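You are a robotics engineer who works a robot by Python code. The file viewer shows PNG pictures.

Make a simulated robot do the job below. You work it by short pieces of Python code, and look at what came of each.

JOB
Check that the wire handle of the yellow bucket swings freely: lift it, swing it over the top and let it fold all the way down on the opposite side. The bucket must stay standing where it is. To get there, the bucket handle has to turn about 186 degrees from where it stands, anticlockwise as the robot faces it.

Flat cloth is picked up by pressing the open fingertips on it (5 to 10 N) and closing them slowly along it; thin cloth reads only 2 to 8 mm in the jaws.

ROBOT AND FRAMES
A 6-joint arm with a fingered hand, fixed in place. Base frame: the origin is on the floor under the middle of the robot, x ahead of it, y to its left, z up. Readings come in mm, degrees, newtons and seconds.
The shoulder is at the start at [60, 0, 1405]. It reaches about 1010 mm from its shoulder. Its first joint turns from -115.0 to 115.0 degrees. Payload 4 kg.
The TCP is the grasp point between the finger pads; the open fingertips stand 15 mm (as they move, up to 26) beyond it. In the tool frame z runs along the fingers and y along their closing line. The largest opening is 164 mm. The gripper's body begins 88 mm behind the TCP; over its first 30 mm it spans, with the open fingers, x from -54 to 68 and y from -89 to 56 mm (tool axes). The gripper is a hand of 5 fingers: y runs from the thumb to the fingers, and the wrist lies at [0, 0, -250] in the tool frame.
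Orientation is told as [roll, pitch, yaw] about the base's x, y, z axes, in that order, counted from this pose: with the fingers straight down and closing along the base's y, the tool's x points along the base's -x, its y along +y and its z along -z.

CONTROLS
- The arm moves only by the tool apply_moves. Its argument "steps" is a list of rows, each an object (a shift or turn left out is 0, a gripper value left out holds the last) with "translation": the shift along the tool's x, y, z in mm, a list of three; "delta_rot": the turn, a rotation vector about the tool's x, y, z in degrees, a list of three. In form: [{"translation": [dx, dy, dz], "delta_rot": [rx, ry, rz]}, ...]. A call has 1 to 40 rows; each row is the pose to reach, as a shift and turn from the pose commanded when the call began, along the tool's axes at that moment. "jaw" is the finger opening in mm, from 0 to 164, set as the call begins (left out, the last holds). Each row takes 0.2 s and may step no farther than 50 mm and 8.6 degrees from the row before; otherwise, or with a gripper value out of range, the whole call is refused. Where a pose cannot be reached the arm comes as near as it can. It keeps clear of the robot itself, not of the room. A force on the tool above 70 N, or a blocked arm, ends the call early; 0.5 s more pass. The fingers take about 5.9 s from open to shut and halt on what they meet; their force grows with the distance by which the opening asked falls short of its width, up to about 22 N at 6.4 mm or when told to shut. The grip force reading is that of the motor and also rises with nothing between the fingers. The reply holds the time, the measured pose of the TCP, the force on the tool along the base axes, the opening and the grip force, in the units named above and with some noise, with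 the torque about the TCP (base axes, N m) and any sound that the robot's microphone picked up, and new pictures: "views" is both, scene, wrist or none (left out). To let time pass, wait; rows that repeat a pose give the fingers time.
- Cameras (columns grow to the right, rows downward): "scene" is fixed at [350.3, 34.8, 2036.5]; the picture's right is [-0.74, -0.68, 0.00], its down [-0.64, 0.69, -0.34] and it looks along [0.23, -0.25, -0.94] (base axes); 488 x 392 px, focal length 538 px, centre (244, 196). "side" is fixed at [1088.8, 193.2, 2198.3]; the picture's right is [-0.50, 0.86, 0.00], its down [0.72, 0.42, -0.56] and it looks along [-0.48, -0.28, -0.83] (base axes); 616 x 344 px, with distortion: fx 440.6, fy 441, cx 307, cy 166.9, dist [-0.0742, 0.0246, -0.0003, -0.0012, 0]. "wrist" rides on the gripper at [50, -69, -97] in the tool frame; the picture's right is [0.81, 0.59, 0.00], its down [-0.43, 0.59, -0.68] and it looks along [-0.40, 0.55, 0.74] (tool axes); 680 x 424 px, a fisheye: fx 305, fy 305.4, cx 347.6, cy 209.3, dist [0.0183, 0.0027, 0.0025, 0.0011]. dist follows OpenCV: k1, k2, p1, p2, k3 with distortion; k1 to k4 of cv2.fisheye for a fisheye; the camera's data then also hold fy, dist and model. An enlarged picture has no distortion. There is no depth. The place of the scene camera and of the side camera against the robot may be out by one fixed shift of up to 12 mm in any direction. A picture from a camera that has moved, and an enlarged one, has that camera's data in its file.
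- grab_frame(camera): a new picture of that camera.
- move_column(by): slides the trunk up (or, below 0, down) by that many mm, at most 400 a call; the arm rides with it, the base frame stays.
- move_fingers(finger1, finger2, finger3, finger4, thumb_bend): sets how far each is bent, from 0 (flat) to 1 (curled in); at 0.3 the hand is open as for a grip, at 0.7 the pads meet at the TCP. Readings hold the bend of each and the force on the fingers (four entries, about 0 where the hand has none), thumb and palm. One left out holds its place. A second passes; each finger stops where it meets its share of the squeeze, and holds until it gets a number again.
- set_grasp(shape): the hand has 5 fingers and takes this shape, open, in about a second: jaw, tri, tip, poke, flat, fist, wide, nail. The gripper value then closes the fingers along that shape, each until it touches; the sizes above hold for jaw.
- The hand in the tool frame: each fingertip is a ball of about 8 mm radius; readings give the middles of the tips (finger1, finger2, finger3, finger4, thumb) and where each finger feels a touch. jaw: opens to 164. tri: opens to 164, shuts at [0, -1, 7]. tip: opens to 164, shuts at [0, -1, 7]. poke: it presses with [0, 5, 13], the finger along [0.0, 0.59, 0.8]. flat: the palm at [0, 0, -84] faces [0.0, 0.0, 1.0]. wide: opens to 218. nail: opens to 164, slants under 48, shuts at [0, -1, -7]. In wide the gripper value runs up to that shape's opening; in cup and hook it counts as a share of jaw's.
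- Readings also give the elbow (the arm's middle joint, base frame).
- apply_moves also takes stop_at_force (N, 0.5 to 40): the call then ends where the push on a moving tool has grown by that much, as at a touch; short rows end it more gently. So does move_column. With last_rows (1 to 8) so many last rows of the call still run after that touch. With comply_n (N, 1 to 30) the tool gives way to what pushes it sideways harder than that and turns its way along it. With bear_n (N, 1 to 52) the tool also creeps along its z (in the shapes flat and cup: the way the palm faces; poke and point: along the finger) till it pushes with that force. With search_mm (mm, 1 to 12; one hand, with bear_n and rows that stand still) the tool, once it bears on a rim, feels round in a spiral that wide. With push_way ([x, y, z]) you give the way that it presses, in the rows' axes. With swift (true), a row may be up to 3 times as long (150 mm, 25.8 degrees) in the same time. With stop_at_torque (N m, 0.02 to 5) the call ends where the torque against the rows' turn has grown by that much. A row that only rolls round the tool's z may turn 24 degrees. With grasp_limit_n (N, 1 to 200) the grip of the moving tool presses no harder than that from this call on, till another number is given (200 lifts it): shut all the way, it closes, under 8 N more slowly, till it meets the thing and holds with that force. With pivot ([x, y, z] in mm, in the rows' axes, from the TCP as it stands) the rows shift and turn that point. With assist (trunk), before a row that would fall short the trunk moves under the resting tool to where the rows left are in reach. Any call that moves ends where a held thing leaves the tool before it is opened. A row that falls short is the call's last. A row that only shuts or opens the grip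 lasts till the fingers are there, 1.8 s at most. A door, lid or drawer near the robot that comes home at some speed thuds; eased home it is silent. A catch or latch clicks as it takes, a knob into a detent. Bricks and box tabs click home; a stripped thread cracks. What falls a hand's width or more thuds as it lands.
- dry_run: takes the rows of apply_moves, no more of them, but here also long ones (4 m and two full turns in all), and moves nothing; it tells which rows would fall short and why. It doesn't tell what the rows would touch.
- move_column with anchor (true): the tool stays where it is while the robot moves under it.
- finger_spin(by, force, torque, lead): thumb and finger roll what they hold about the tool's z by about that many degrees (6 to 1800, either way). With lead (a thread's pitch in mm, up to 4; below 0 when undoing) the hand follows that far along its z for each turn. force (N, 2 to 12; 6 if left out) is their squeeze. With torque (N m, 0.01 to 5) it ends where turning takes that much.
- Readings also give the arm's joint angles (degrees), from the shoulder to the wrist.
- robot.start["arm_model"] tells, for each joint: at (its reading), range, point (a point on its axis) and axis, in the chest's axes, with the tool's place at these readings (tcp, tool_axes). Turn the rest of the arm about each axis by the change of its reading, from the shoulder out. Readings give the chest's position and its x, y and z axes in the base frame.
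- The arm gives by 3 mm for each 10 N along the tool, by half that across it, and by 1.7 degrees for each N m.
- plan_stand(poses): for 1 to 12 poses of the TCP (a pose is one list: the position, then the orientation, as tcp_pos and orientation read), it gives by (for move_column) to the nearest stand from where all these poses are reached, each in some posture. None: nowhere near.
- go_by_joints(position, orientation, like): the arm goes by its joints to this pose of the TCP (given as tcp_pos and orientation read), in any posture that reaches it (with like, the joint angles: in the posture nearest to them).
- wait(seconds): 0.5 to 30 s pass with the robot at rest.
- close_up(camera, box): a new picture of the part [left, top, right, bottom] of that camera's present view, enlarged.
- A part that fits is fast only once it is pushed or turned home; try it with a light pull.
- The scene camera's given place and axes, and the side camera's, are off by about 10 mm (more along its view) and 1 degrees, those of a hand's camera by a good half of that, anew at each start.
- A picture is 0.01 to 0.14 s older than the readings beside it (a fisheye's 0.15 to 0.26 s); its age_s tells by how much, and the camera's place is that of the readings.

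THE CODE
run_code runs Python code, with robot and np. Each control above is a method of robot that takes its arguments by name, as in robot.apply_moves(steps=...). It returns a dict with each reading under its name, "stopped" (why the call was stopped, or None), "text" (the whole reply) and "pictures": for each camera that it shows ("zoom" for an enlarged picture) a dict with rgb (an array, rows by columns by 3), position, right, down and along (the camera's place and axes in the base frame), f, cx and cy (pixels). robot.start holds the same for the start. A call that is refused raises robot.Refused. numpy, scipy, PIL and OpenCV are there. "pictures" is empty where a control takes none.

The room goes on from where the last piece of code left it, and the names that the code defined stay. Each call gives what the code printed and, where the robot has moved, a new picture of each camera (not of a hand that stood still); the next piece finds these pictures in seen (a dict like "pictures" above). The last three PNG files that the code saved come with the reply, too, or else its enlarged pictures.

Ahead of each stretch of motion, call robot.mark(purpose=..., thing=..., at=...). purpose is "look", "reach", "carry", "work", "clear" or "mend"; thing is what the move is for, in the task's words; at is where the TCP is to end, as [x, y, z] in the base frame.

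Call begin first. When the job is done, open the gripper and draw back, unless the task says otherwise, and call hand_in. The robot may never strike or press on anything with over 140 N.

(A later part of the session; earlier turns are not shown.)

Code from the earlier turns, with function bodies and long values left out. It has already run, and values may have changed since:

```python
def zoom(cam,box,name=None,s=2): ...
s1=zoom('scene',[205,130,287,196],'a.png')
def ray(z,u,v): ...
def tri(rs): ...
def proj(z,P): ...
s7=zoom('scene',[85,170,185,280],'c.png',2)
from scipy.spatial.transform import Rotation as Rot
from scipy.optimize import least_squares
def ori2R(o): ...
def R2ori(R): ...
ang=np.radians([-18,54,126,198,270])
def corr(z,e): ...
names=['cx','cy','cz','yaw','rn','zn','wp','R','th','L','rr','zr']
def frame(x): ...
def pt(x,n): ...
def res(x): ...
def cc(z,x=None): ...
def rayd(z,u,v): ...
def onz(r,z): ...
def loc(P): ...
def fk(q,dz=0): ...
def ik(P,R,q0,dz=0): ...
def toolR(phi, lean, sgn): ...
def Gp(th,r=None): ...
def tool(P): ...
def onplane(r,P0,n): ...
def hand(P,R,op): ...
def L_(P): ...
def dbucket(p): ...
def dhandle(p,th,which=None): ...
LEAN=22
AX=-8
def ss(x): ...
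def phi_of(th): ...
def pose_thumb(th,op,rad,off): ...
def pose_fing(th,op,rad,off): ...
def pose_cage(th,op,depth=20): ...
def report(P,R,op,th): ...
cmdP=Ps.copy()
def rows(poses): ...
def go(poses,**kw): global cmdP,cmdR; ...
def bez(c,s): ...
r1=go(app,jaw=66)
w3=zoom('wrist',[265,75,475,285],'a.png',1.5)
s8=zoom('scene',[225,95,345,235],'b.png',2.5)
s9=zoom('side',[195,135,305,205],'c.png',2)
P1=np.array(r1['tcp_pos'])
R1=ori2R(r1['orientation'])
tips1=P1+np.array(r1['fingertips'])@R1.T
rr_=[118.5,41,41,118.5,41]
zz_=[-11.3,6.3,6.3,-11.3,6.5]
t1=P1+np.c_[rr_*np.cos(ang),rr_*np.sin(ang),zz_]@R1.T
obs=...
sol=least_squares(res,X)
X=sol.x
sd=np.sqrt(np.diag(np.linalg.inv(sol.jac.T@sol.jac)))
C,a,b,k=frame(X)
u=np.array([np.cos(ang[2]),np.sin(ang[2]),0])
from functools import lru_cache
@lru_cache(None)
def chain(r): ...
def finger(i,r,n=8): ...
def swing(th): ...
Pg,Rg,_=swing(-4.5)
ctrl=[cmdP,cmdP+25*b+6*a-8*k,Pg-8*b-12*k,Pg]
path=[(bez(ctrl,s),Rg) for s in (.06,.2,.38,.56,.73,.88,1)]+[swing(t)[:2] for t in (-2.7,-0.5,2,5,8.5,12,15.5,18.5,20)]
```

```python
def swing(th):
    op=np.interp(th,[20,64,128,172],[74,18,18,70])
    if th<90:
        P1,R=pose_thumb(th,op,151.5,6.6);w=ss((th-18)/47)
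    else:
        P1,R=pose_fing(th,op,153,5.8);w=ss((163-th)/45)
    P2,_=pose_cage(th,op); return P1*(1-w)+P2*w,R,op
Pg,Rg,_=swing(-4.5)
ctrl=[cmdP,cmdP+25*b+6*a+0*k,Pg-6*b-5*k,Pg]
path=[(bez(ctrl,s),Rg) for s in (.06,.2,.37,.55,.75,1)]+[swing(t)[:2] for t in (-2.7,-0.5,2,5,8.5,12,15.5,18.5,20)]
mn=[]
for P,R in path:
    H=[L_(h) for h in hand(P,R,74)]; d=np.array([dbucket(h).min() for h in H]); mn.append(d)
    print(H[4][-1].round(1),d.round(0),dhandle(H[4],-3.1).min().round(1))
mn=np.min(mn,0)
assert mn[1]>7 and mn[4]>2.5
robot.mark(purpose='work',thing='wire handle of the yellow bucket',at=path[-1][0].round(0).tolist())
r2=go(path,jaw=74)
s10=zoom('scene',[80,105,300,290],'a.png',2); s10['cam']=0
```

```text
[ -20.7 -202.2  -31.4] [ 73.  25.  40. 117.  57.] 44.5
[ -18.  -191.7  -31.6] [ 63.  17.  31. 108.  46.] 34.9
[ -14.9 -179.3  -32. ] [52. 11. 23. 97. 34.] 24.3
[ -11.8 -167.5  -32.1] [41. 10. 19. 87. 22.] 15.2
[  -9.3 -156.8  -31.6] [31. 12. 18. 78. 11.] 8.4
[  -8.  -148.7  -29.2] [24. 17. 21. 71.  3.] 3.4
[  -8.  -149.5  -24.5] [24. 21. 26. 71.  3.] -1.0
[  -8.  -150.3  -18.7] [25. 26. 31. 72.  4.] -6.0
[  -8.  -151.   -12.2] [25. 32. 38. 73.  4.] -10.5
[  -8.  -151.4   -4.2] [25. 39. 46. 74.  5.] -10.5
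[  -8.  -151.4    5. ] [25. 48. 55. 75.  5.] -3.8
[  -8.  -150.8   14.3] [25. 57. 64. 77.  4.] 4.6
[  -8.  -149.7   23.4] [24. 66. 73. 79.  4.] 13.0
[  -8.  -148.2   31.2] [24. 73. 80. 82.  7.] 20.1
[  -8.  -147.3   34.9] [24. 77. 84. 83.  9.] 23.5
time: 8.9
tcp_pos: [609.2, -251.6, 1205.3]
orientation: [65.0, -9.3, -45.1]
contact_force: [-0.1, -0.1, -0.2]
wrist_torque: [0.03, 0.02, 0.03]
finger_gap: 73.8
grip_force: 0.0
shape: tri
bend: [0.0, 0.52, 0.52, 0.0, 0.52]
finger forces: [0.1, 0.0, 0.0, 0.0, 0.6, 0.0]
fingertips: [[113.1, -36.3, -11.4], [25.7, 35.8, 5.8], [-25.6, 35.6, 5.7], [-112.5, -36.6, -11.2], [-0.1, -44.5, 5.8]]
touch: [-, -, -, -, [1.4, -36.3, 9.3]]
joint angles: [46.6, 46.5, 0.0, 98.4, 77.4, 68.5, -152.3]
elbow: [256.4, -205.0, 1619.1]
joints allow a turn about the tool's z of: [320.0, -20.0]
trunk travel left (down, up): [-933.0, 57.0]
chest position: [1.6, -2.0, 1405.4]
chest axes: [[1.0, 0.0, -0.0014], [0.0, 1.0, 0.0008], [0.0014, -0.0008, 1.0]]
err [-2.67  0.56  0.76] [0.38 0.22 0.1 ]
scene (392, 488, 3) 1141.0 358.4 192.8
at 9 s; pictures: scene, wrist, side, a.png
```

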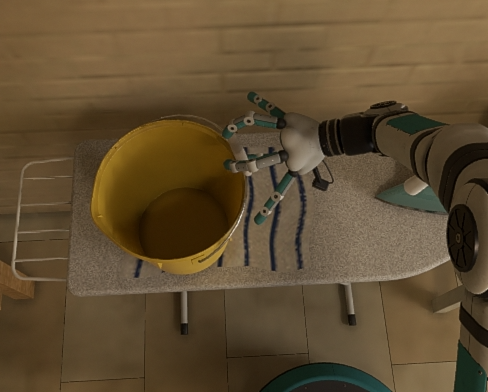

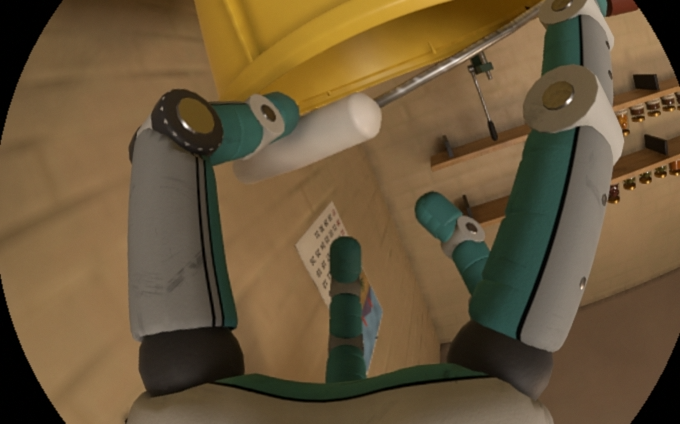

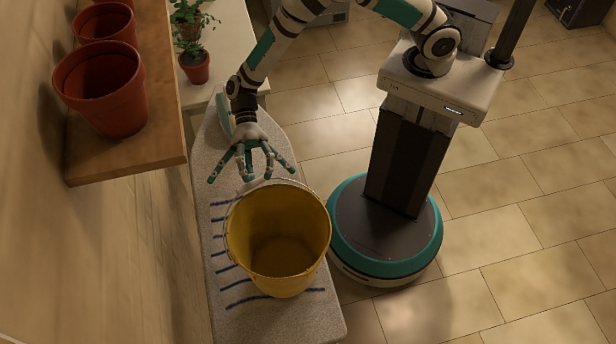

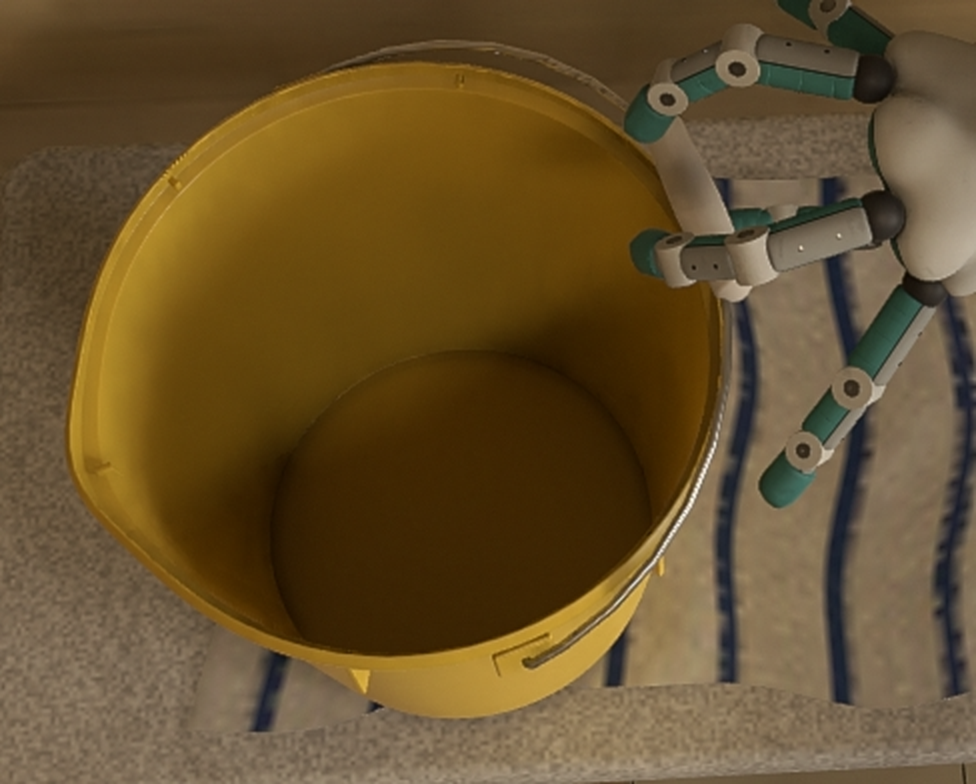

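```python
def lean_of(th): return 22-3*ss((th-60)/80)
def ax_of(th): return -8-3*ss((th-60)/80)
def phi_of(th): return 66-111*ss((th-5)/(165-5))
def sw(th,op,rad=153.5):
    global LEAN,AX
    LEAN,AX=lean_of(th),ax_of(th)
    if th<90:
        P1,R=pose_thumb(th,op,151.5,6.6);w=ss((th-18)/34)
    else:
        P1,R=pose_fing(th,op,rad,5.8);w=ss((163-th)/42)
    P2,_=pose_cage(th,op,21); return P1*(1-w)+P2*w,R,op
ths=[21.2,23.5,27]+list(np.linspace(31,114,19))+[117.5,120,121]
path2=[]
for i,th in enumerate(ths):
    op=max(18,74-27.8*(0.2*(i+1)))
    P,R,_=sw(th,op); path2.append((P,R)); report(P,R,op,th)
print('if the fingers close faster')
for i,th in enumerate(ths[:10]): report(*path2[i],max(18,74-36*(0.2*(i+2))),th)
print('second half')
for th,op in [(125,22),(135,34),(145,44),(152,52),(158,60),(164,64),(170,64),(176,64),(183,64),(185.5,64)]: report(*sw(th,op),th)
s10=zoom('scene',[80,105,300,290],'a.png',2); s10['cam']=0
```

```text
th    21 op  68 free   20.7..  37.7 bucket [24. 75. 81. 83. 11.] idle-wire [20. 63.] [ -10. -132.   78.] [  46.   47.    0.   98.   77.   68. -152.]
th    24 op  63 free   23.0..  37.5 bucket [25. 75. 81. 84. 15.] idle-wire [21. 62.] [ -10. -131.   80.] [  46.   46.    0.   98.   77.   67. -152.]
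th    27 op  57 free   26.0..  39.0 bucket [24. 77. 82. 84. 19.] idle-wire [21. 61.] [ -10. -127.   83.] [  45.   45.    0.   99.   77.   65. -152.]
th    31 op  52 free   29.5..  40.0 bucket [23. 79. 84. 84. 23.] idle-wire [21. 58.] [ -10. -120.   86.] [  44.   43.    0.  100.   76.   63. -151.]
th    36 op  46 free   33.1..  41.6 bucket [22. 82. 87. 83. 28.] idle-wire [19. 54.] [ -10. -112.   90.] [  43.   41.    0.  102.   75.   60. -151.]
th    40 op  41 free   36.2..  44.7 bucket [22. 87. 91. 84. 35.] idle-wire [17. 50.] [ -10. -102.   94.] [  41.   39.    0.  103.   74.   57. -150.]
th    45 op  35 free   39.3..  48.3 bucket [23. 92. 96. 86. 43.] idle-wire [14. 45.] [-10. -92.  98.] [  39.   37.    0.  104.   73.   53. -148.]
th    49 op  30 free   43.4..  52.9 bucket [ 27.  99. 103.  91.  53.] idle-wire [12. 43.] [-10. -83. 103.] [  37.   34.    0.  105.   71.   49. -146.]
th    54 op  24 free   48.6..  57.1 bucket [ 33. 106. 110.  99.  64.] idle-wire [12. 42.] [-10. -74. 109.] [  35.   32.    0.  106.   68.   46. -143.]
th    59 op  18 free   54.7..  61.2 bucket [ 39. 113. 117. 107.  77.] idle-wire [14. 43.] [-10. -65. 114.] [  32.   30.    0.  106.   64.   42. -139.]
th    63 op  18 free   59.3..  65.3 bucket [ 44. 121. 126. 116.  87.] idle-wire [14. 43.] [-10. -55. 119.] [  30.   28.    0.  107.   59.   38. -133.]
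th    68 op  18 free   63.9..  69.9 bucket [ 50. 129. 135. 124.  97.] idle-wire [14. 43.] [-10. -45. 123.] [  27.   26.    0.  107.   52.   34. -127.]
th    72 op  18 free   68.5..  74.5 bucket [ 55. 136. 143. 132. 106.] idle-wire [14. 43.] [-11. -35. 127.] [  24.   25.    0.  106.   43.   32. -118.]
th    77 op  18 free   73.1..  79.1 bucket [ 59. 141. 152. 138. 116.] idle-wire [14. 43.] [-11. -25. 129.] [  21.   25.    0.  106.   33.   30. -108.]
th    82 op  18 free   77.7..  84.2 bucket [ 63. 141. 159. 144. 125.] idle-wire [14. 43.] [-11. -15. 131.] [ 18.  25.   0. 105.  21.  29. -96.]
th    86 op  18 free   82.3..  88.8 bucket [ 67. 136. 153. 150. 133.] idle-wire [15. 42.] [-11.  -4. 131.] [ 14.  25.   0. 103.   9.  29. -84.]
th    91 op  18 free   86.9..  93.4 bucket [ 70. 130. 144. 154. 142.] idle-wire [25. 49.] [-11.   6. 131.] [ 11.  26.   0. 102.  -2.  31. -73.]
th    96 op  18 free   91.6..  98.1 bucket [ 73. 123. 136. 156. 148.] idle-wire [25. 49.] [-12.  17. 130.] [  8.  27.   0. 100. -11.  34. -64.]
th   100 op  18 free   96.2.. 102.7 bucket [ 74. 115. 127. 157. 145.] idle-wire [25. 49.] [-12.  27. 128.] [  5.  28.   0.  98. -19.  37. -57.]
th   105 op  18 free  100.8.. 107.3 bucket [ 75. 107. 118. 156. 138.] idle-wire [26. 49.] [-12.  38. 126.] [  3.  30.   0.  95. -25.  41. -52.]
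th   109 op  18 free  105.4.. 111.9 bucket [ 76.  98. 108. 154. 130.] idle-wire [26. 49.] [-12.  48. 122.] [  0.  33.   0.  93. -30.  45. -48.]
th   114 op  18 free  110.0.. 116.5 bucket [ 75.  89.  99. 150. 121.] idle-wire [26. 48.] [-12.  57. 118.] [ -2.  35.   0.  90. -33.  50. -45.]
th   118 op  18 free  113.0.. 120.0 bucket [ 74.  82.  92. 146. 115.] idle-wire [25. 48.] [-13.  65. 114.] [ -4.  37.   0.  88. -36.  53. -43.]
th   120 op  18 free  115.5.. 122.5 bucket [ 73.  77.  86. 143. 110.] idle-wire [25. 48.] [-13.  70. 111.] [ -5.  39.   0.  87. -37.  55. -42.]
th   121 op  18 free  116.5.. 123.5 bucket [ 72.  75.  84. 142. 108.] idle-wire [25. 48.] [-13.  72. 110.] [ -5.  39.   0.  86. -38.  56. -41.]
if the fingers close faster
th    21 op  60 free   22.7..  36.2 bucket [24. 72. 78. 83. 14.] idle-wire [22. 63.] [ -10. -132.   78.] [  46.   47.    0.   98.   77.   68. -152.]
th    24 op  52 free   25.0..  36.0 bucket [25. 71. 77. 84. 18.] idle-wire [23. 63.] [ -10. -131.   80.] [  46.   46.    0.   98.   77.   67. -152.]
th    27 op  45 free   28.5..  36.5 bucket [24. 72. 77. 84. 23.] idle-wire [24. 62.] [ -10. -127.   83.] [  45.   45.    0.   99.   77.   65. -152.]
th    31 op  38 free   32.0..  37.5 bucket [23. 74. 78. 84. 27.] idle-wire [24. 60.] [ -10. -120.   86.] [  44.   43.    0.  100.   76.   63. -151.]
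th    36 op  31 free   36.1..  39.1 bucket [22. 77. 81. 83. 33.] idle-wire [24. 56.] [ -10. -112.   90.] [  43.   41.    0.  102.   75.   60. -151.]
th    40 op  24 free   39.7..  42.2 bucket [22. 81. 84. 84. 41.] idle-wire [22. 52.] [ -10. -102.   94.] [  41.   39.    0.  103.   74.   57. -150.]
th    45 op  18 free   42.8..  46.3 bucket [23. 87. 89. 86. 49.] idle-wire [19. 48.] [-10. -92.  98.] [  39.   37.    0.  104.   73.   53. -148.]
th    49 op  18 free   45.9..  51.4 bucket [27. 95. 98. 91. 57.] idle-wire [15. 44.] [-10. -83. 103.] [  37.   34.    0.  105.   71.   49. -146.]
th    54 op  18 free   50.1..  56.1 bucket [ 33. 104. 107.  99.  67.] idle-wire [14. 43.] [-10. -74. 109.] [  35.   32.    0.  106.   68.   46. -143.]
th    59 op  18 free   54.7..  60.7 bucket [ 39. 113. 117. 107.  77.] idle-wire [14. 43.] [-10. -65. 114.] [  32.   30.    0.  106.   64.   42. -139.]
second half
th   125 op  22 free  120.0.. 127.5 bucket [ 70.  66.  75. 137. 102.] idle-wire [25. 49.] [-13.  80. 106.] [ -7.  42.   0.  83. -40.  59. -40.]
th   135 op  34 free  130.0.. 137.0 bucket [ 67.  48.  56. 128.  91.] idle-wire [27. 54.] [-13. 100.  97.] [-10.  48.   0.  76. -43.  67. -39.]
th   145 op  44 free  138.5.. 146.5 bucket [ 64.  35.  44. 120.  81.] idle-wire [32. 64.] [-13. 119.  88.] [-13.  53.   0.  70. -45.  73. -38.]
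th   152 op  52 free  142.0.. 153.0 bucket [ 59.  25.  34. 114.  75.] idle-wire [35. 71.] [-13. 129.  81.] [-14.  57.   0.  66. -46.  76. -38.]
th   158 op  60 free  144.5.. 158.5 bucket [ 53.  15.  26. 107.  70.] idle-wire [36. 75.] [-13. 134.  73.] [-15.  59.   0.  64. -47.  78. -38.]
th   164 op  64 free  147.5.. 164.0 bucket [42.  6. 16. 96. 59.] idle-wire [33. 75.] [-13. 138.  60.] [-15.  61.   0.  62. -47.  78. -38.]
th   170 op  64 free  150.0.. 170.0 bucket [27.  5. 10. 82. 43.] idle-wire [27. 73.] [-13. 140.  44.] [-15.  63.   0.  61. -47.  77. -37.]
th   176 op  64 free  150.5.. 176.0 bucket [15.  6. 10. 67. 28.] idle-wire [21. 72.] [-13. 140.  28.] [-15.  65.   0.  61. -48.  77. -36.]
th   183 op  64 free  154.0.. 183.0 bucket [ 8.  4.  8. 50. 15.] idle-wire [13. 69.] [-13. 139.   9.] [-15.  66.   0.  60. -48.  76. -36.]
th   186 op  64 free  155.0.. 185.5 bucket [ 8.  4.  7. 44. 13.] idle-wire [10. 68.] [-13. 137.   2.] [-15.  67.   0.  60. -48.  75. -35.]
scene (392, 488, 3) 1141.0 358.4 192.8
at 9 s; pictures: a.png
```

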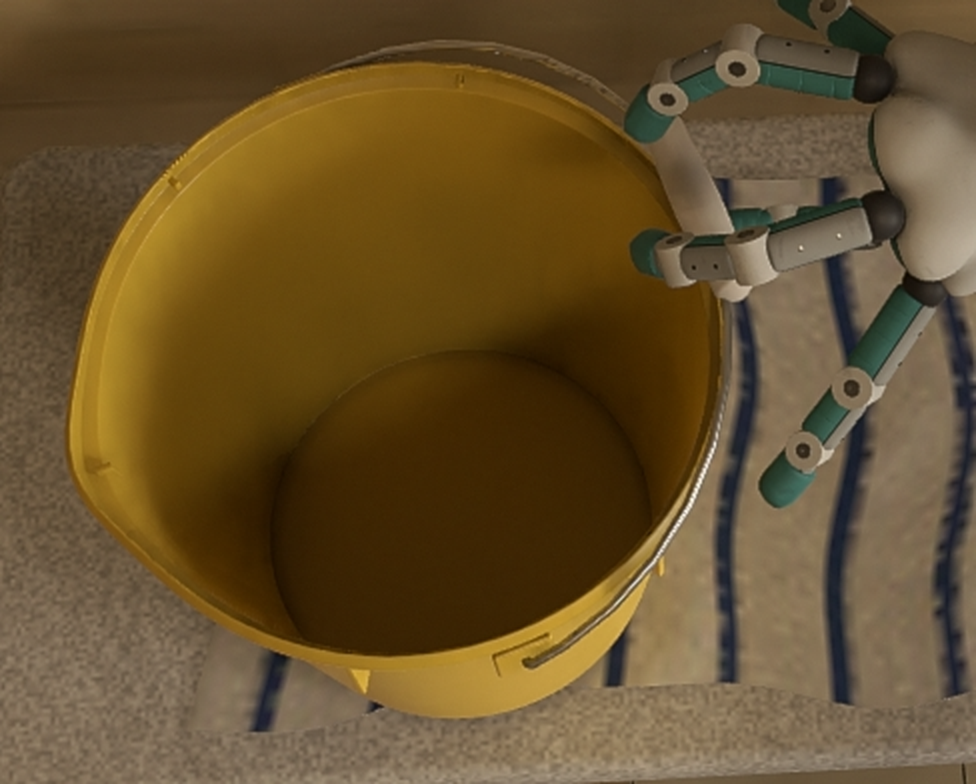

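```python
d=robot.dry_run(steps=rows(path2))['text']; print(d)
assert 'every row is in reach' in d
robot.mark(purpose='work',thing='wire handle of the yellow bucket',at=path2[-1][0].round(0).tolist())
r3=go(path2,jaw=18)
s11=zoom('scene',[80,105,300,290],'a.png',2); s11['cam']=0
print((proj(cc(s11),np.array([pt(X,n) for n in('n0','n1','n2','pn')]))*2).round())
```

```text
every row is in reach
fingertips at the last pose, as now bent (base frame): [[577.0, -59.0, 1228.0], [687.0, -32.0, 1210.0], [734.0, -47.0, 1226.0], [783.0, -122.0, 1297.0], [679.0, -106.0, 1251.0]]
time: 12.7
tcp_pos: [665.1, -134.6, 1261.1]
orientation: [9.6, -20.9, -28.9]
contact_force: [0.6, 0.7, -0.2]
wrist_torque: [-0.02, -0.01, -0.01]
finger_gap: 18.1
grip_force: 0.0
shape: tri
bend: [0.0, 0.66, 0.66, 0.0, 0.66]
finger forces: [0.0, 0.0, 0.1, 0.0, 0.0, 0.1]
fingertips: [[111.8, -35.5, -9.9], [10.1, 12.8, 6.5], [-9.7, 13.8, 6.2], [-112.3, -37.3, -11.1], [0.4, -17.1, 6.4]]
joint angles: [14.3, 24.1, 0.0, 104.2, 8.6, 29.4, -83.8]
elbow: [234.1, -42.1, 1709.2]
joints allow a turn about the tool's z of: [250.0, -90.0]
trunk travel left (down, up): [-933.0, 57.0]
chest position: [2.1, -0.5, 1403.9]
chest axes: [[1.0, 0.0, -0.0014], [0.0, 1.0, -0.0002], [0.0014, 0.0002, 1.0]]
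stopped in row 17: the held thing left the tool; the commanded pose is now the measured one
err [-31.99 -67.62  24.18] [ 29.41 -15.91   0.15]
scene (392, 488, 3) 1141.0 358.4 192.8
[[695. 245.]
 [459.  79.]
 [174. 182.]
 [529. 665.]]
at 13 s; pictures: scene, wrist, side, a.png
```

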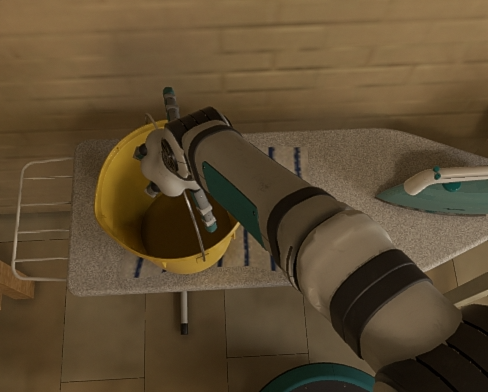

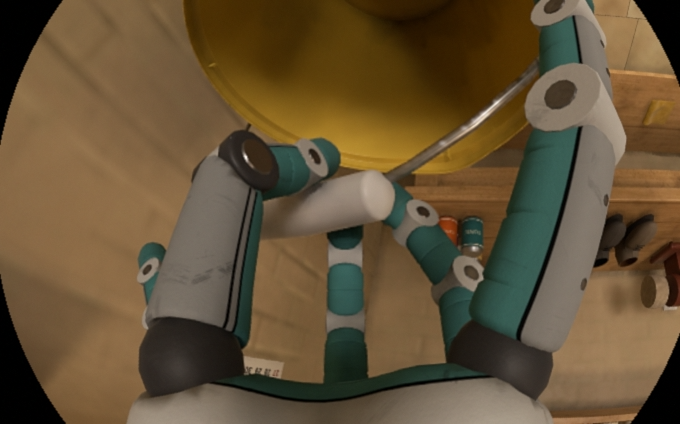

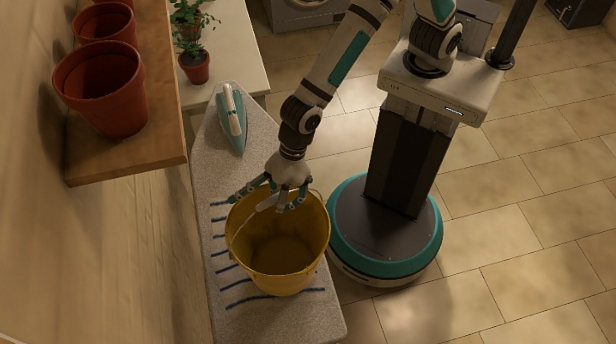

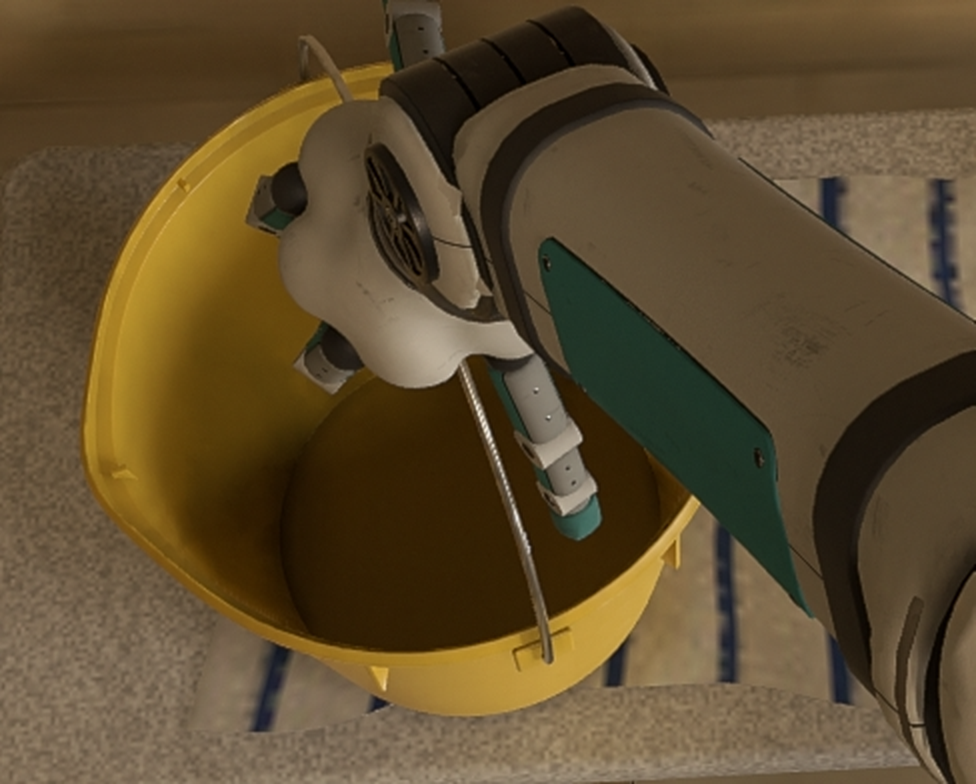

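```python
cmdP=np.array(r3['tcp_pos']); cmdR=ori2R(r3['orientation'])
s12=zoom('side',[215,215,340,285],'a.png',2); s12['cam']=1
s13=zoom('scene',[85,140,245,280],'b.png',2.5); s13['cam']=0
w4=zoom('wrist',[230,70,480,320],'c.png',1.5); w4['cam']=2
print((proj(cc(s12),np.array([pt(X,n) for n in('n1','n4','pf')]))*2).round())
print((proj(cc(s13),np.array([pt(X,n) for n in('n2','n3','pn')]))*2.5).round())
```

```text
side (346, 616, 3) 2155.6 453.2 -235.5
scene (392, 488, 3) 1507.8 465.2 156.8
wrist (680, 680, 3) 729.3 317.2 383.2
[[ 125.  175.]
 [1123.  108.]
 [ 155.  442.]]
[[267.  56.]
 [157. 528.]
 [853. 854.]]
at 13 s; pictures: a.png, b.png, c.png
```

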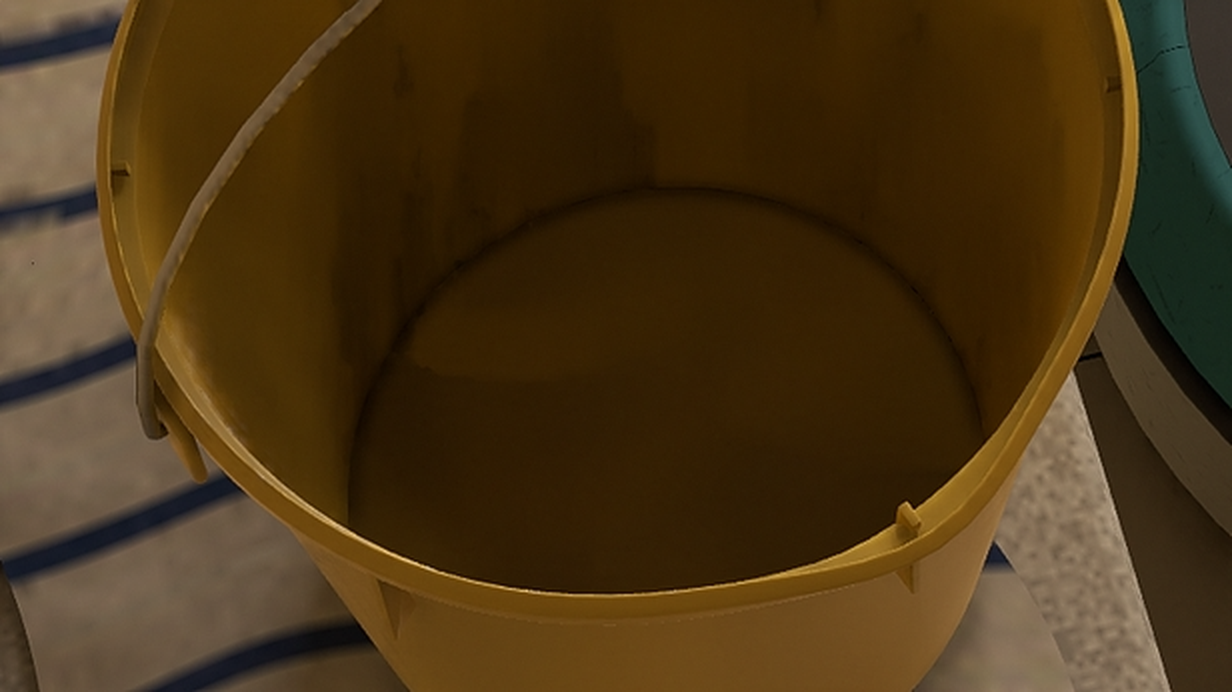

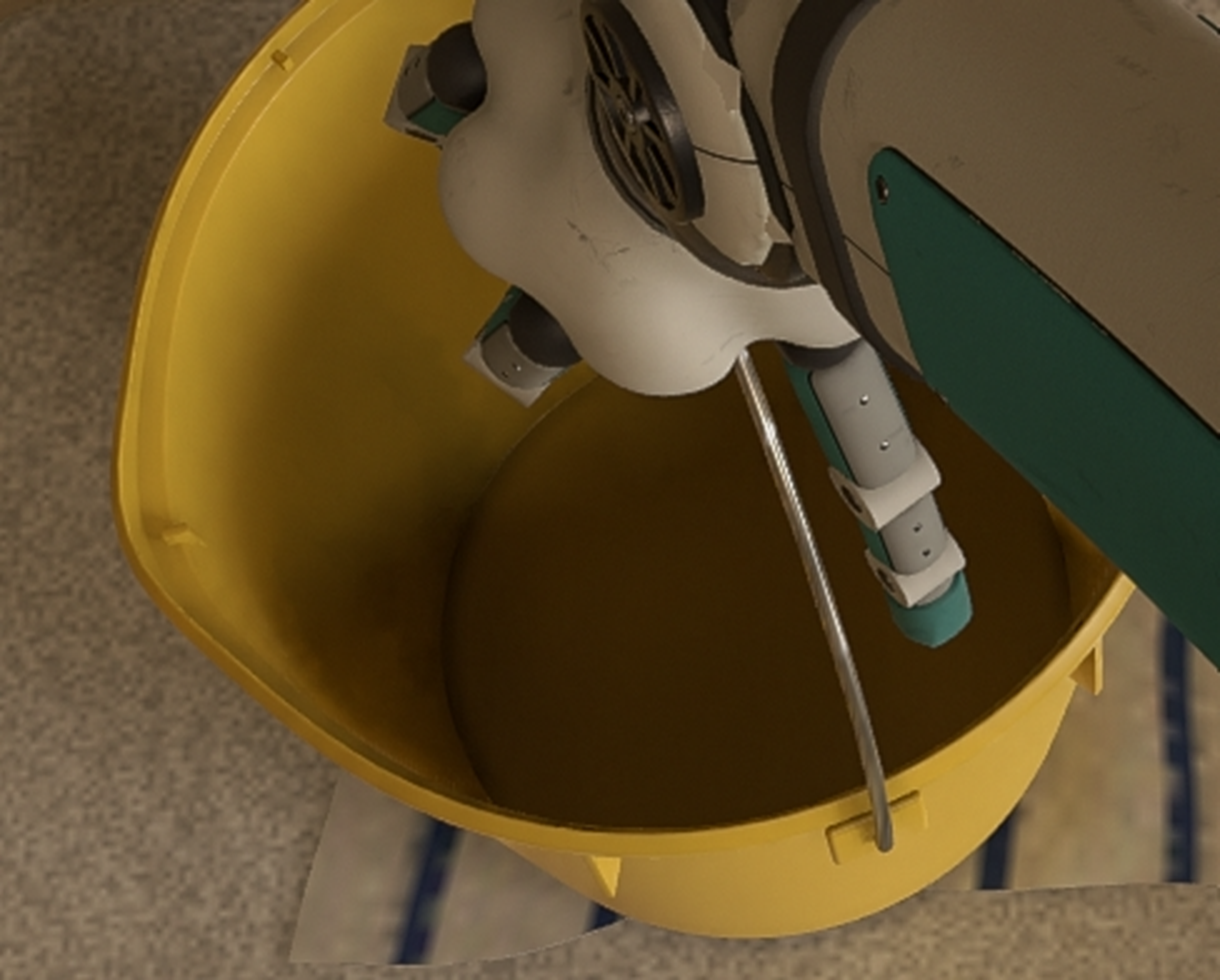

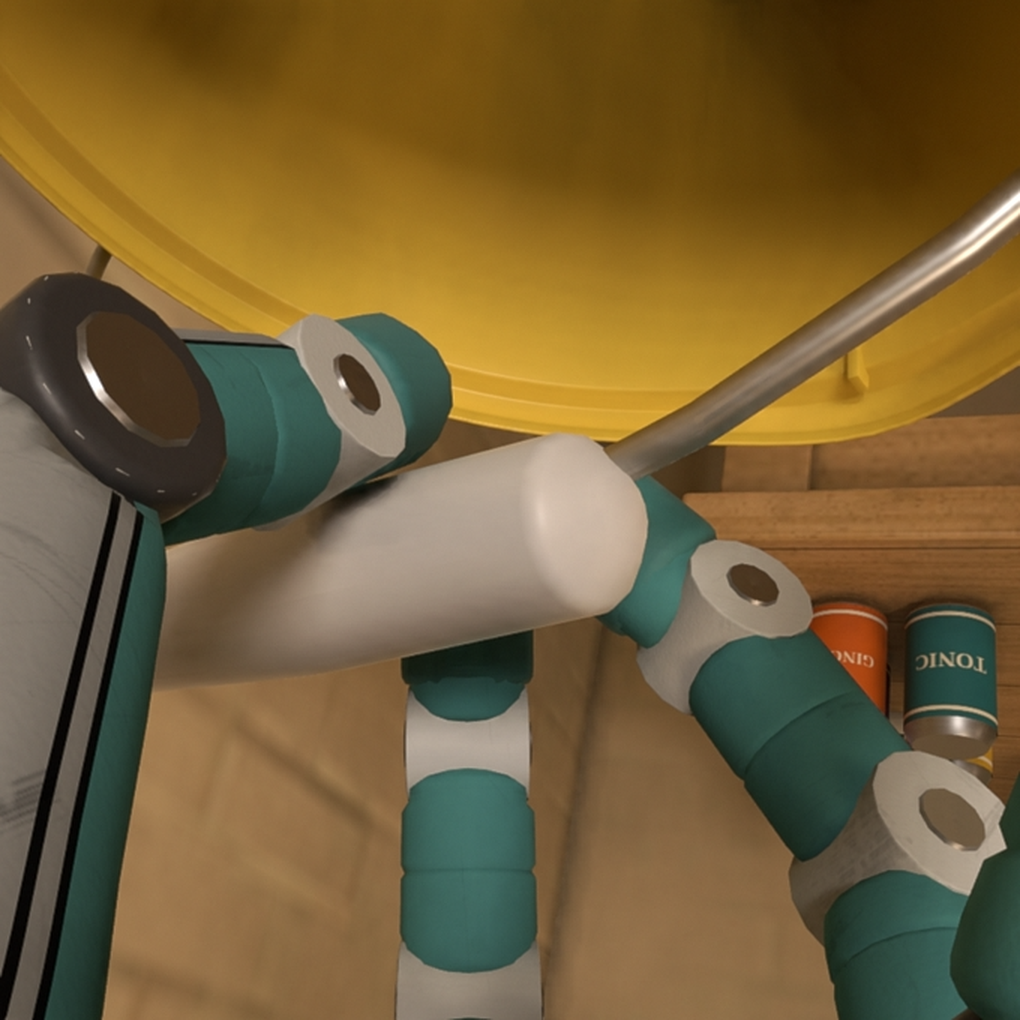

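```python
X0=X.copy()
ob2=[(s12,'n1',121/2-.5,170/2-1,1),(s12,'n4',1114/2+.5,85/2+.5,1),(s12,'pf',153/2+1,432/2,1),(s13,'n2',281/2.5,60/2.5,1),(s13,'pn',885/2.5,843/2.5,1),(w4,'gn',570/1.5,524/1.5,8)]
def mk(v):
    x=X0.copy(); x[[0,1,3,8]]=v; return x
s=least_squares(lambda v:np.concatenate([(proj(cc(z),pt(mk(v),n))[0]-[u,w])/sg for z,n,u,w,sg in ob2]),[678,-137,-25,85])
print(s.x,s.x[:3]-X0[[0,1,3]],s.fun)
X=mk(s.x); C,a,b,k=frame(X)
print('spout',loc(onz(rayd(s13,119/2.5,535/2.5),C[2]+17)))
report(cmdP,cmdR,18,88)
P88,R88,_=sw(88,18)
dP=cmdP-P88; dR=Rot.from_matrix(cmdR@R88.T).as_rotvec(); print(dP,np.degrees(dR))
ths=[89.2,91.5,95,99,103,107,111,114.5,117,118]
path3=[]
for i,th in enumerate(ths):
    P,R,_=sw(th,18); w=1-ss((i+1)/6)
    path3.append((P+w*dP,Rot.from_rotvec(w*dR).as_matrix()@R)); report(*path3[-1],22,th)
```

```text
[ 674.86 -141.11  -24.3    86.15] [-3.09 -4.07  1.06] [-0.21 -0.16 -0.54 -1.   -0.45  0.35 -0.5  -0.22 -0.65  1.1   0.54 -0.55]
spout [  2.29 147.37  17.  ]
th    88 op  18 free   86.0..  90.5 bucket [ 70. 137. 150. 153. 139.] idle-wire [14. 46.] [-12.   2. 134.] [ 14.  24.   0. 104.   8.  30. -83.]
[0.54 2.21 2.95] [ 1.43 -0.68 -1.15]
th    89 op  22 free   86.2..  91.7 bucket [ 71. 133. 148. 154. 140.] idle-wire [13. 45.] [-12.   4. 134.] [ 13.  25.   0. 103.   5.  30. -81.]
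th    92 op  22 free   88.0..  94.0 bucket [ 72. 130. 143. 155. 143.] idle-wire [22. 51.] [-12.   9. 133.] [ 12.  25.   0. 102.  -1.  31. -75.]
th    95 op  22 free   91.0..  97.5 bucket [ 73. 124. 136. 157. 148.] idle-wire [23. 50.] [-12.  17. 132.] [  9.  26.   0. 101.  -8.  33. -68.]
th    99 op  22 free   94.5.. 101.5 bucket [ 74. 116. 129. 157. 147.] idle-wire [24. 50.] [-12.  25. 130.] [  7.  27.   0.  99. -16.  36. -61.]
th   103 op  22 free   98.0.. 106.0 bucket [ 75. 109. 120. 157. 142.] idle-wire [26. 50.] [-12.  34. 127.] [  4.  29.   0.  97. -22.  39. -55.]
th   107 op  22 free  102.0.. 110.0 bucket [ 76. 101. 112. 155. 136.] idle-wire [26. 49.] [-12.  42. 124.] [  2.  31.   0.  95. -27.  42. -51.]
th   111 op  22 free  106.0.. 114.0 bucket [ 76.  93. 104. 153. 129.] idle-wire [26. 49.] [-12.  51. 121.] [ -0.  33.   0.  93. -31.  46. -48.]
th   114 op  22 free  109.5.. 117.5 bucket [ 75.  87.  97. 149. 122.] idle-wire [26. 49.] [-12.  58. 118.] [ -2.  35.   0.  91. -34.  49. -45.]
th   117 op  22 free  112.0.. 120.0 bucket [ 74.  82.  92. 147. 117.] idle-wire [26. 49.] [-13.  64. 115.] [ -3.  36.   0.  90. -36.  51. -44.]
th   118 op  22 free  113.0.. 121.0 bucket [ 74.  80.  90. 146. 116.] idle-wire [26. 49.] [-13.  66. 114.] [ -4.  37.   0.  89. -36.  52. -43.]
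at 13 s; pictures: none, as the robot has not moved
```

```python
def go(poses,**kw):
    global cmdP,cmdR
    r=robot.apply_moves(steps=rows(poses),**kw)
    if r['stopped']: cmdP,cmdR=np.array(r['tcp_pos']),ori2R(r['orientation'])
    else: cmdP,cmdR=poses[-1][0].copy(),poses[-1][1].copy()
    print(r['text']); print('err',(np.array(r['tcp_pos'])-cmdP)@np.c_[a,b,k],Rot.from_matrix(ori2R(r['orientation'])@cmdR.T).as_rotvec(degrees=True))
    return r
robot.mark(purpose='work',thing='wire handle of the yellow bucket',at=path3[-1][0].round(0).tolist())
r4=go(path3,jaw=22)
s14=zoom('side',[205,165,355,300],'a.png',2.5); s14['cam']=1
s15=zoom('scene',[85,110,265,280],'b.png',2.5); s15['cam']=0
print((proj(cc(s14),np.array([pt(X,n) for n in('n0','n1','n4','pf')]))*2.5).round())
print((proj(cc(s15),np.array([pt(X,n) for n in('n0','n1','n2','pn')]))*2.5).round())
```

```text
time: 15.7
tcp_pos: [690.0, -77.3, 1239.2]
orientation: [-23.2, -18.1, -16.5]
contact_force: [-0.1, 0.7, 0.3]
wrist_torque: [0.0, -0.02, 0.01]
finger_gap: 21.9
grip_force: 0.0
shape: tri
bend: [0.0, 0.65, 0.65, 0.0, 0.65]
finger forces: [0.1, 0.1, 0.2, 0.0, 0.1, 0.0]
fingertips: [[112.6, -35.7, -11.5], [10.1, 15.0, 6.9], [-10.4, 15.9, 5.7], [-112.3, -37.3, -11.1], [0.0, -19.2, 7.2]]
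touch: [-, -, [-16.2, 13.4, -1.7], -, -]
joint angles: [-3.5, 36.0, 0.0, 90.4, -36.8, 51.1, -43.2]
elbow: [298.8, 14.6, 1667.1]
joints allow a turn about the tool's z of: [210.0, -130.0]
trunk travel left (down, up): [-933.0, 57.0]
chest position: [3.0, 1.0, 1404.8]
chest axes: [[1.0, 0.0, -0.0019], [0.0, 1.0, -0.0009], [0.0019, 0.0009, 1.0]]
err [ 0.13 -1.15 -1.34] [-0.1   0.02  0.22]
side (346, 616, 3) 1120.5 377.2 4.7
scene (392, 488, 3) 1241.7 403.1 198.3
[[ 589.  172.]
 [ 432.  427.]
 [1078.  372.]
 [ 454.  599.]]
[[991. 296.]
 [665.  75.]
 [280. 222.]
 [777. 869.]]
at 16 s; pictures: scene, wrist, side, a.png, b.png
```

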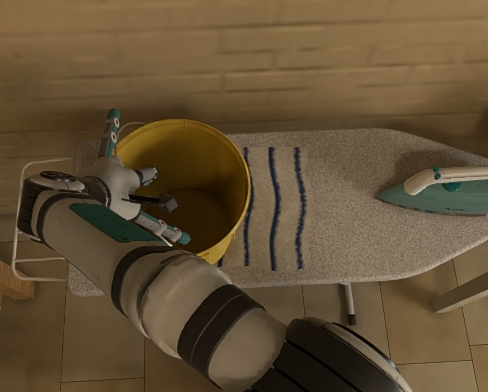

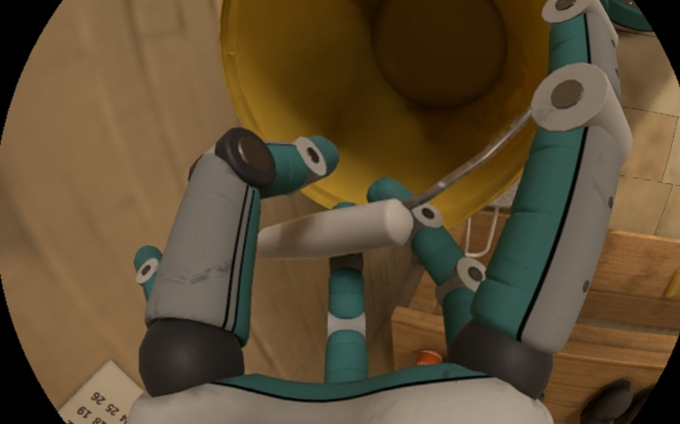

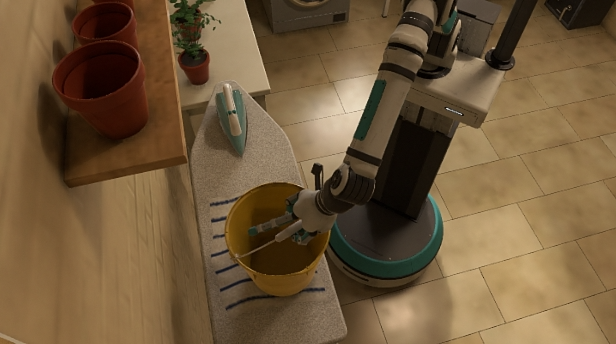

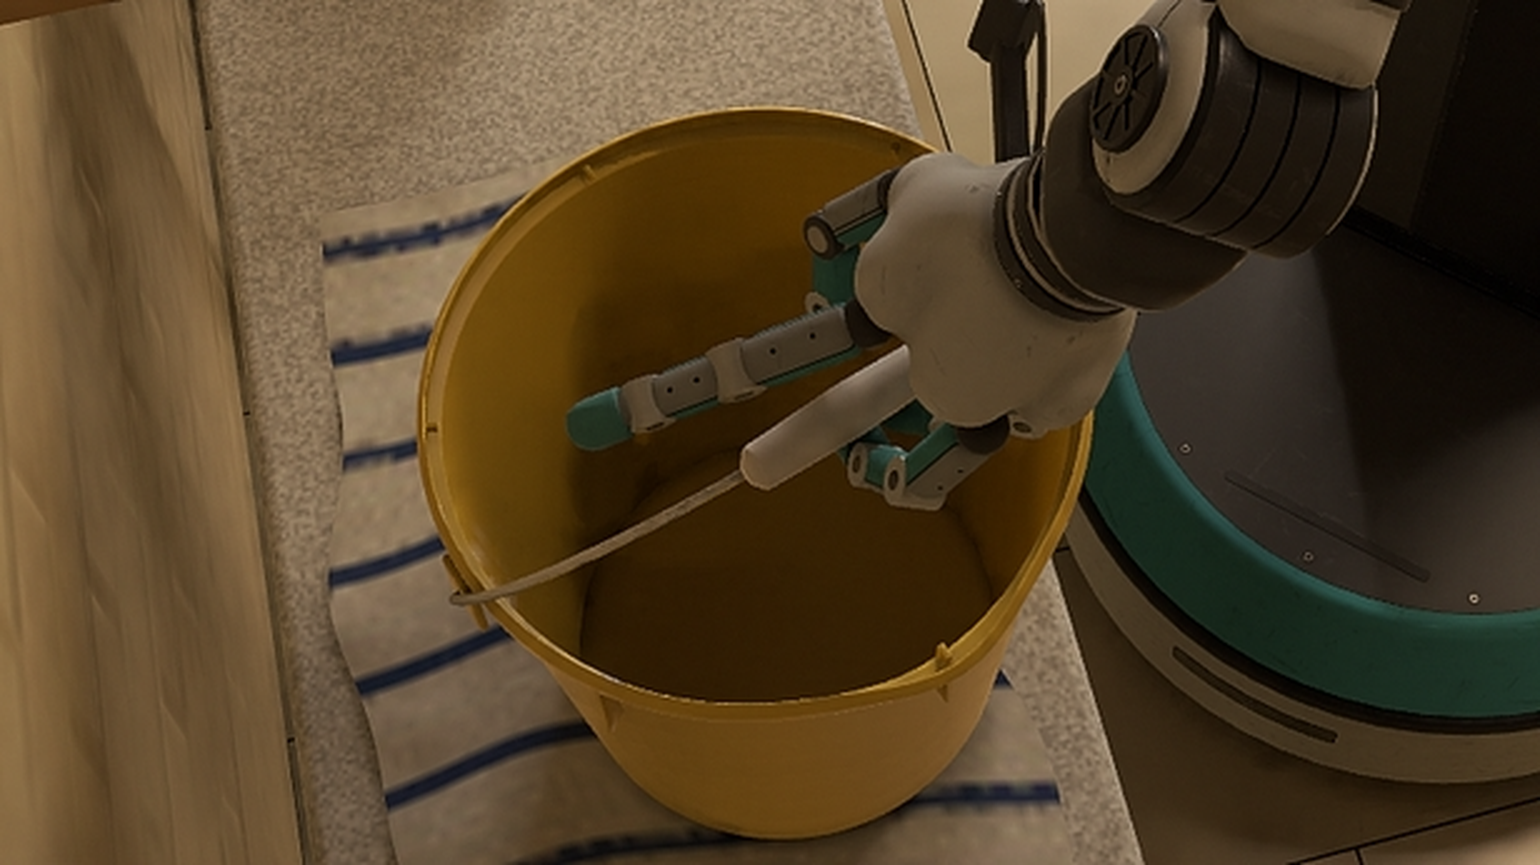

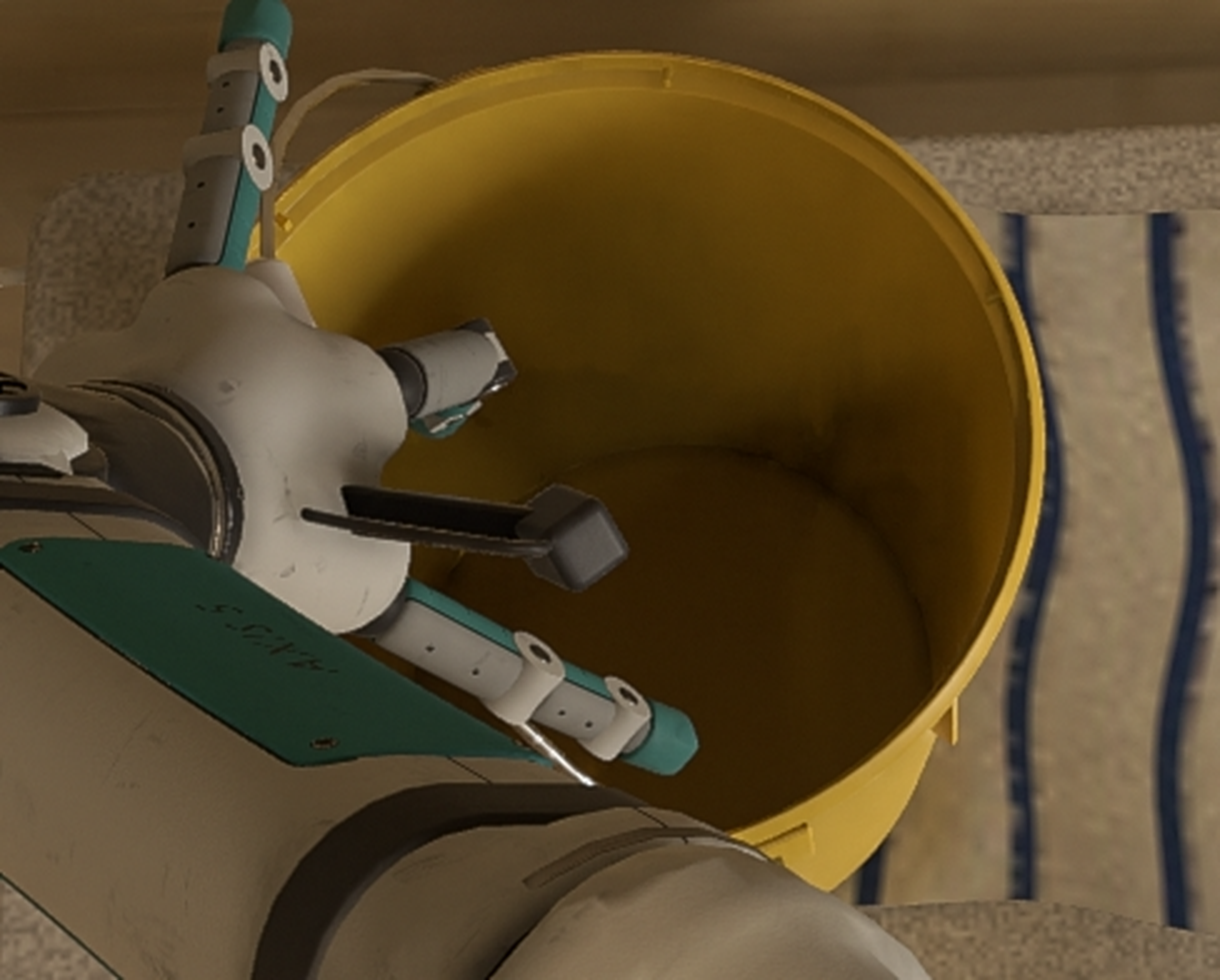

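```python
ths=[119.2,121.5,125,129,133,137,141,145,149,153,157,161,165,169,172.5,175.5,178,180,181.7,183.2,184.4,185.3]
path4=[]
for i,th in enumerate(ths):
    op=min(64,22+27.8*0.2*(i+1.5))
    P,R,_=sw(th,op,153.7); P=P+(1.0*b+0.8*k)*ss(i/6); path4.append((P,R)); report(P-1.1*b-1.0*k,R,op,th)
print('fast fingers')
for i in range(7): report(*path4[i],64,ths[i])
print(robot.dry_run(steps=rows(path4))['text'])
```

```text
th   119 op  30 free  111.7.. 123.2 bucket [ 72.  74.  85. 143. 117.] idle-wire [28. 50.] [-13.  67. 111.] [ -4.  37.   0.  89. -37.  53. -43.]
th   122 op  36 free  113.0.. 126.0 bucket [ 71.  67.  78. 140. 115.] idle-wire [28. 51.] [-13.  71. 109.] [ -5.  39.   0.  87. -39.  55. -42.]
th   125 op  41 free  115.5.. 130.0 bucket [ 70.  59.  70. 136. 111.] idle-wire [29. 52.] [-13.  79. 105.] [ -7.  41.   0.  85. -40.  57. -41.]
th   129 op  47 free  119.0.. 134.0 bucket [ 69.  52.  62. 133. 107.] idle-wire [30. 55.] [-13.  87. 102.] [ -8.  43.   0.  83. -42.  61. -40.]
th   133 op  53 free  123.0.. 137.5 bucket [ 69.  46.  56. 130. 104.] idle-wire [31. 57.] [-13.  94.  99.] [ -9.  45.   0.  80. -43.  64. -39.]
th   137 op  58 free  126.5.. 141.0 bucket [ 69.  41.  52. 128. 101.] idle-wire [33. 61.] [-13. 102.  97.] [-11.  47.   0.  78. -44.  67. -39.]
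th   141 op  64 free  129.0.. 145.0 bucket [ 69.  36.  48. 127. 100.] idle-wire [37. 67.] [-13. 109.  95.] [-12.  49.   0.  75. -45.  69. -38.]
th   145 op  64 free  132.5.. 148.5 bucket [ 67.  32.  44. 124.  95.] idle-wire [39. 71.] [-13. 116.  92.] [-13.  51.   0.  73. -46.  71. -38.]
th   149 op  64 free  135.5.. 151.5 bucket [ 65.  28.  39. 120.  89.] idle-wire [39. 73.] [-13. 122.  88.] [-13.  53.   0.  71. -47.  73. -38.]
th   153 op  64 free  139.0.. 154.5 bucket [ 61.  22.  34. 116.  83.] idle-wire [39. 75.] [-13. 128.  83.] [-14.  55.   0.  69. -47.  75. -38.]
th   157 op  64 free  142.0.. 157.5 bucket [ 56.  16.  28. 110.  75.] idle-wire [38. 75.] [-13. 133.  76.] [-15.  57.   0.  67. -48.  76. -38.]
th   161 op  64 free  145.5.. 161.5 bucket [ 48.  10.  21. 103.  66.] idle-wire [36. 76.] [-13. 136.  67.] [-15.  58.   0.  66. -48.  76. -38.]
th   165 op  64 free  148.5.. 165.5 bucket [39.  5. 14. 93. 56.] idle-wire [33. 75.] [-13. 138.  57.] [-15.  60.   0.  65. -48.  76. -37.]
th   169 op  64 free  150.0.. 169.5 bucket [30.  5. 10. 84. 45.] idle-wire [29. 74.] [-13. 140.  46.] [-15.  61.   0.  65. -48.  76. -37.]
th   172 op  64 free  150.5.. 173.0 bucket [22.  6. 10. 75. 36.] idle-wire [25. 74.] [-13. 140.  37.] [-15.  62.   0.  64. -48.  75. -36.]
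th   176 op  64 free  150.5.. 176.0 bucket [16.  6. 10. 68. 29.] idle-wire [22. 73.] [-13. 140.  29.] [-15.  63.   0.  64. -48.  75. -36.]
th   178 op  64 free  151.5.. 178.5 bucket [12.  6. 10. 62. 23.] idle-wire [19. 72.] [-13. 140.  22.] [-15.  63.   0.  64. -48.  75. -36.]
th   180 op  64 free  152.5.. 180.5 bucket [10.  5.  9. 57. 19.] idle-wire [17. 72.] [-13. 140.  17.] [-15.  64.   0.  64. -49.  74. -35.]
th   182 op  64 free  153.7.. 182.2 bucket [ 9.  5.  9. 53. 17.] idle-wire [15. 71.] [-13. 139.  12.] [-15.  64.   0.  63. -49.  74. -35.]
th   183 op  64 free  154.2.. 183.7 bucket [ 8.  4.  8. 50. 15.] idle-wire [13. 70.] [-13. 139.   8.] [-15.  65.   0.  63. -49.  74. -35.]
th   184 op  64 free  154.4.. 184.9 bucket [ 8.  4.  8. 47. 14.] idle-wire [12. 69.] [-13. 138.   5.] [-15.  65.   0.  63. -49.  74. -35.]
th   185 op  64 free  154.8.. 185.8 bucket [ 8.  4.  7. 45. 13.] idle-wire [11. 69.] [-13. 138.   3.] [-15.  65.   0.  63. -49.  74. -35.]
fast fingers
th   119 op  64 free  106.7.. 127.2 bucket [ 73.  64.  77. 144. 132.] idle-wire [34. 58.] [-13.  68. 112.] [ -4.  37.   0.  89. -37.  53. -43.]
th   122 op  64 free  109.0.. 129.5 bucket [ 72.  59.  73. 141. 127.] idle-wire [33. 58.] [-13.  73. 110.] [ -5.  39.   0.  87. -39.  55. -42.]
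th   125 op  64 free  112.5.. 132.5 bucket [ 71.  53.  66. 137. 121.] idle-wire [33. 58.] [-13.  80. 106.] [ -7.  41.   0.  85. -40.  58. -41.]
th   129 op  64 free  117.0.. 136.0 bucket [ 70.  47.  60. 134. 115.] idle-wire [33. 59.] [-13.  88. 103.] [ -8.  43.   0.  83. -42.  61. -40.]
th   133 op  64 free  121.5.. 139.0 bucket [ 70.  43.  55. 131. 109.] idle-wire [34. 61.] [-13.  95. 100.] [ -9.  45.   0.  80. -43.  64. -39.]
th   137 op  64 free  126.0.. 142.0 bucket [ 70.  40.  52. 129. 104.] idle-wire [35. 64.] [-13. 103.  98.] [-11.  47.   0.  78. -44.  67. -39.]
th   141 op  64 free  129.5.. 145.5 bucket [ 70.  37.  49. 128. 100.] idle-wire [38. 69.] [-13. 110.  96.] [-12.  49.   0.  75. -45.  69. -39.]
every row is in reach
fingertips at the last pose, as now bent (base frame): [[601.0, -5.0, 1136.0], [713.0, -4.0, 1111.0], [735.0, -6.0, 1116.0], [816.0, -46.0, 1189.0], [714.0, -28.0, 1138.0]]
at 16 s; pictures: scene, wrist, side
```

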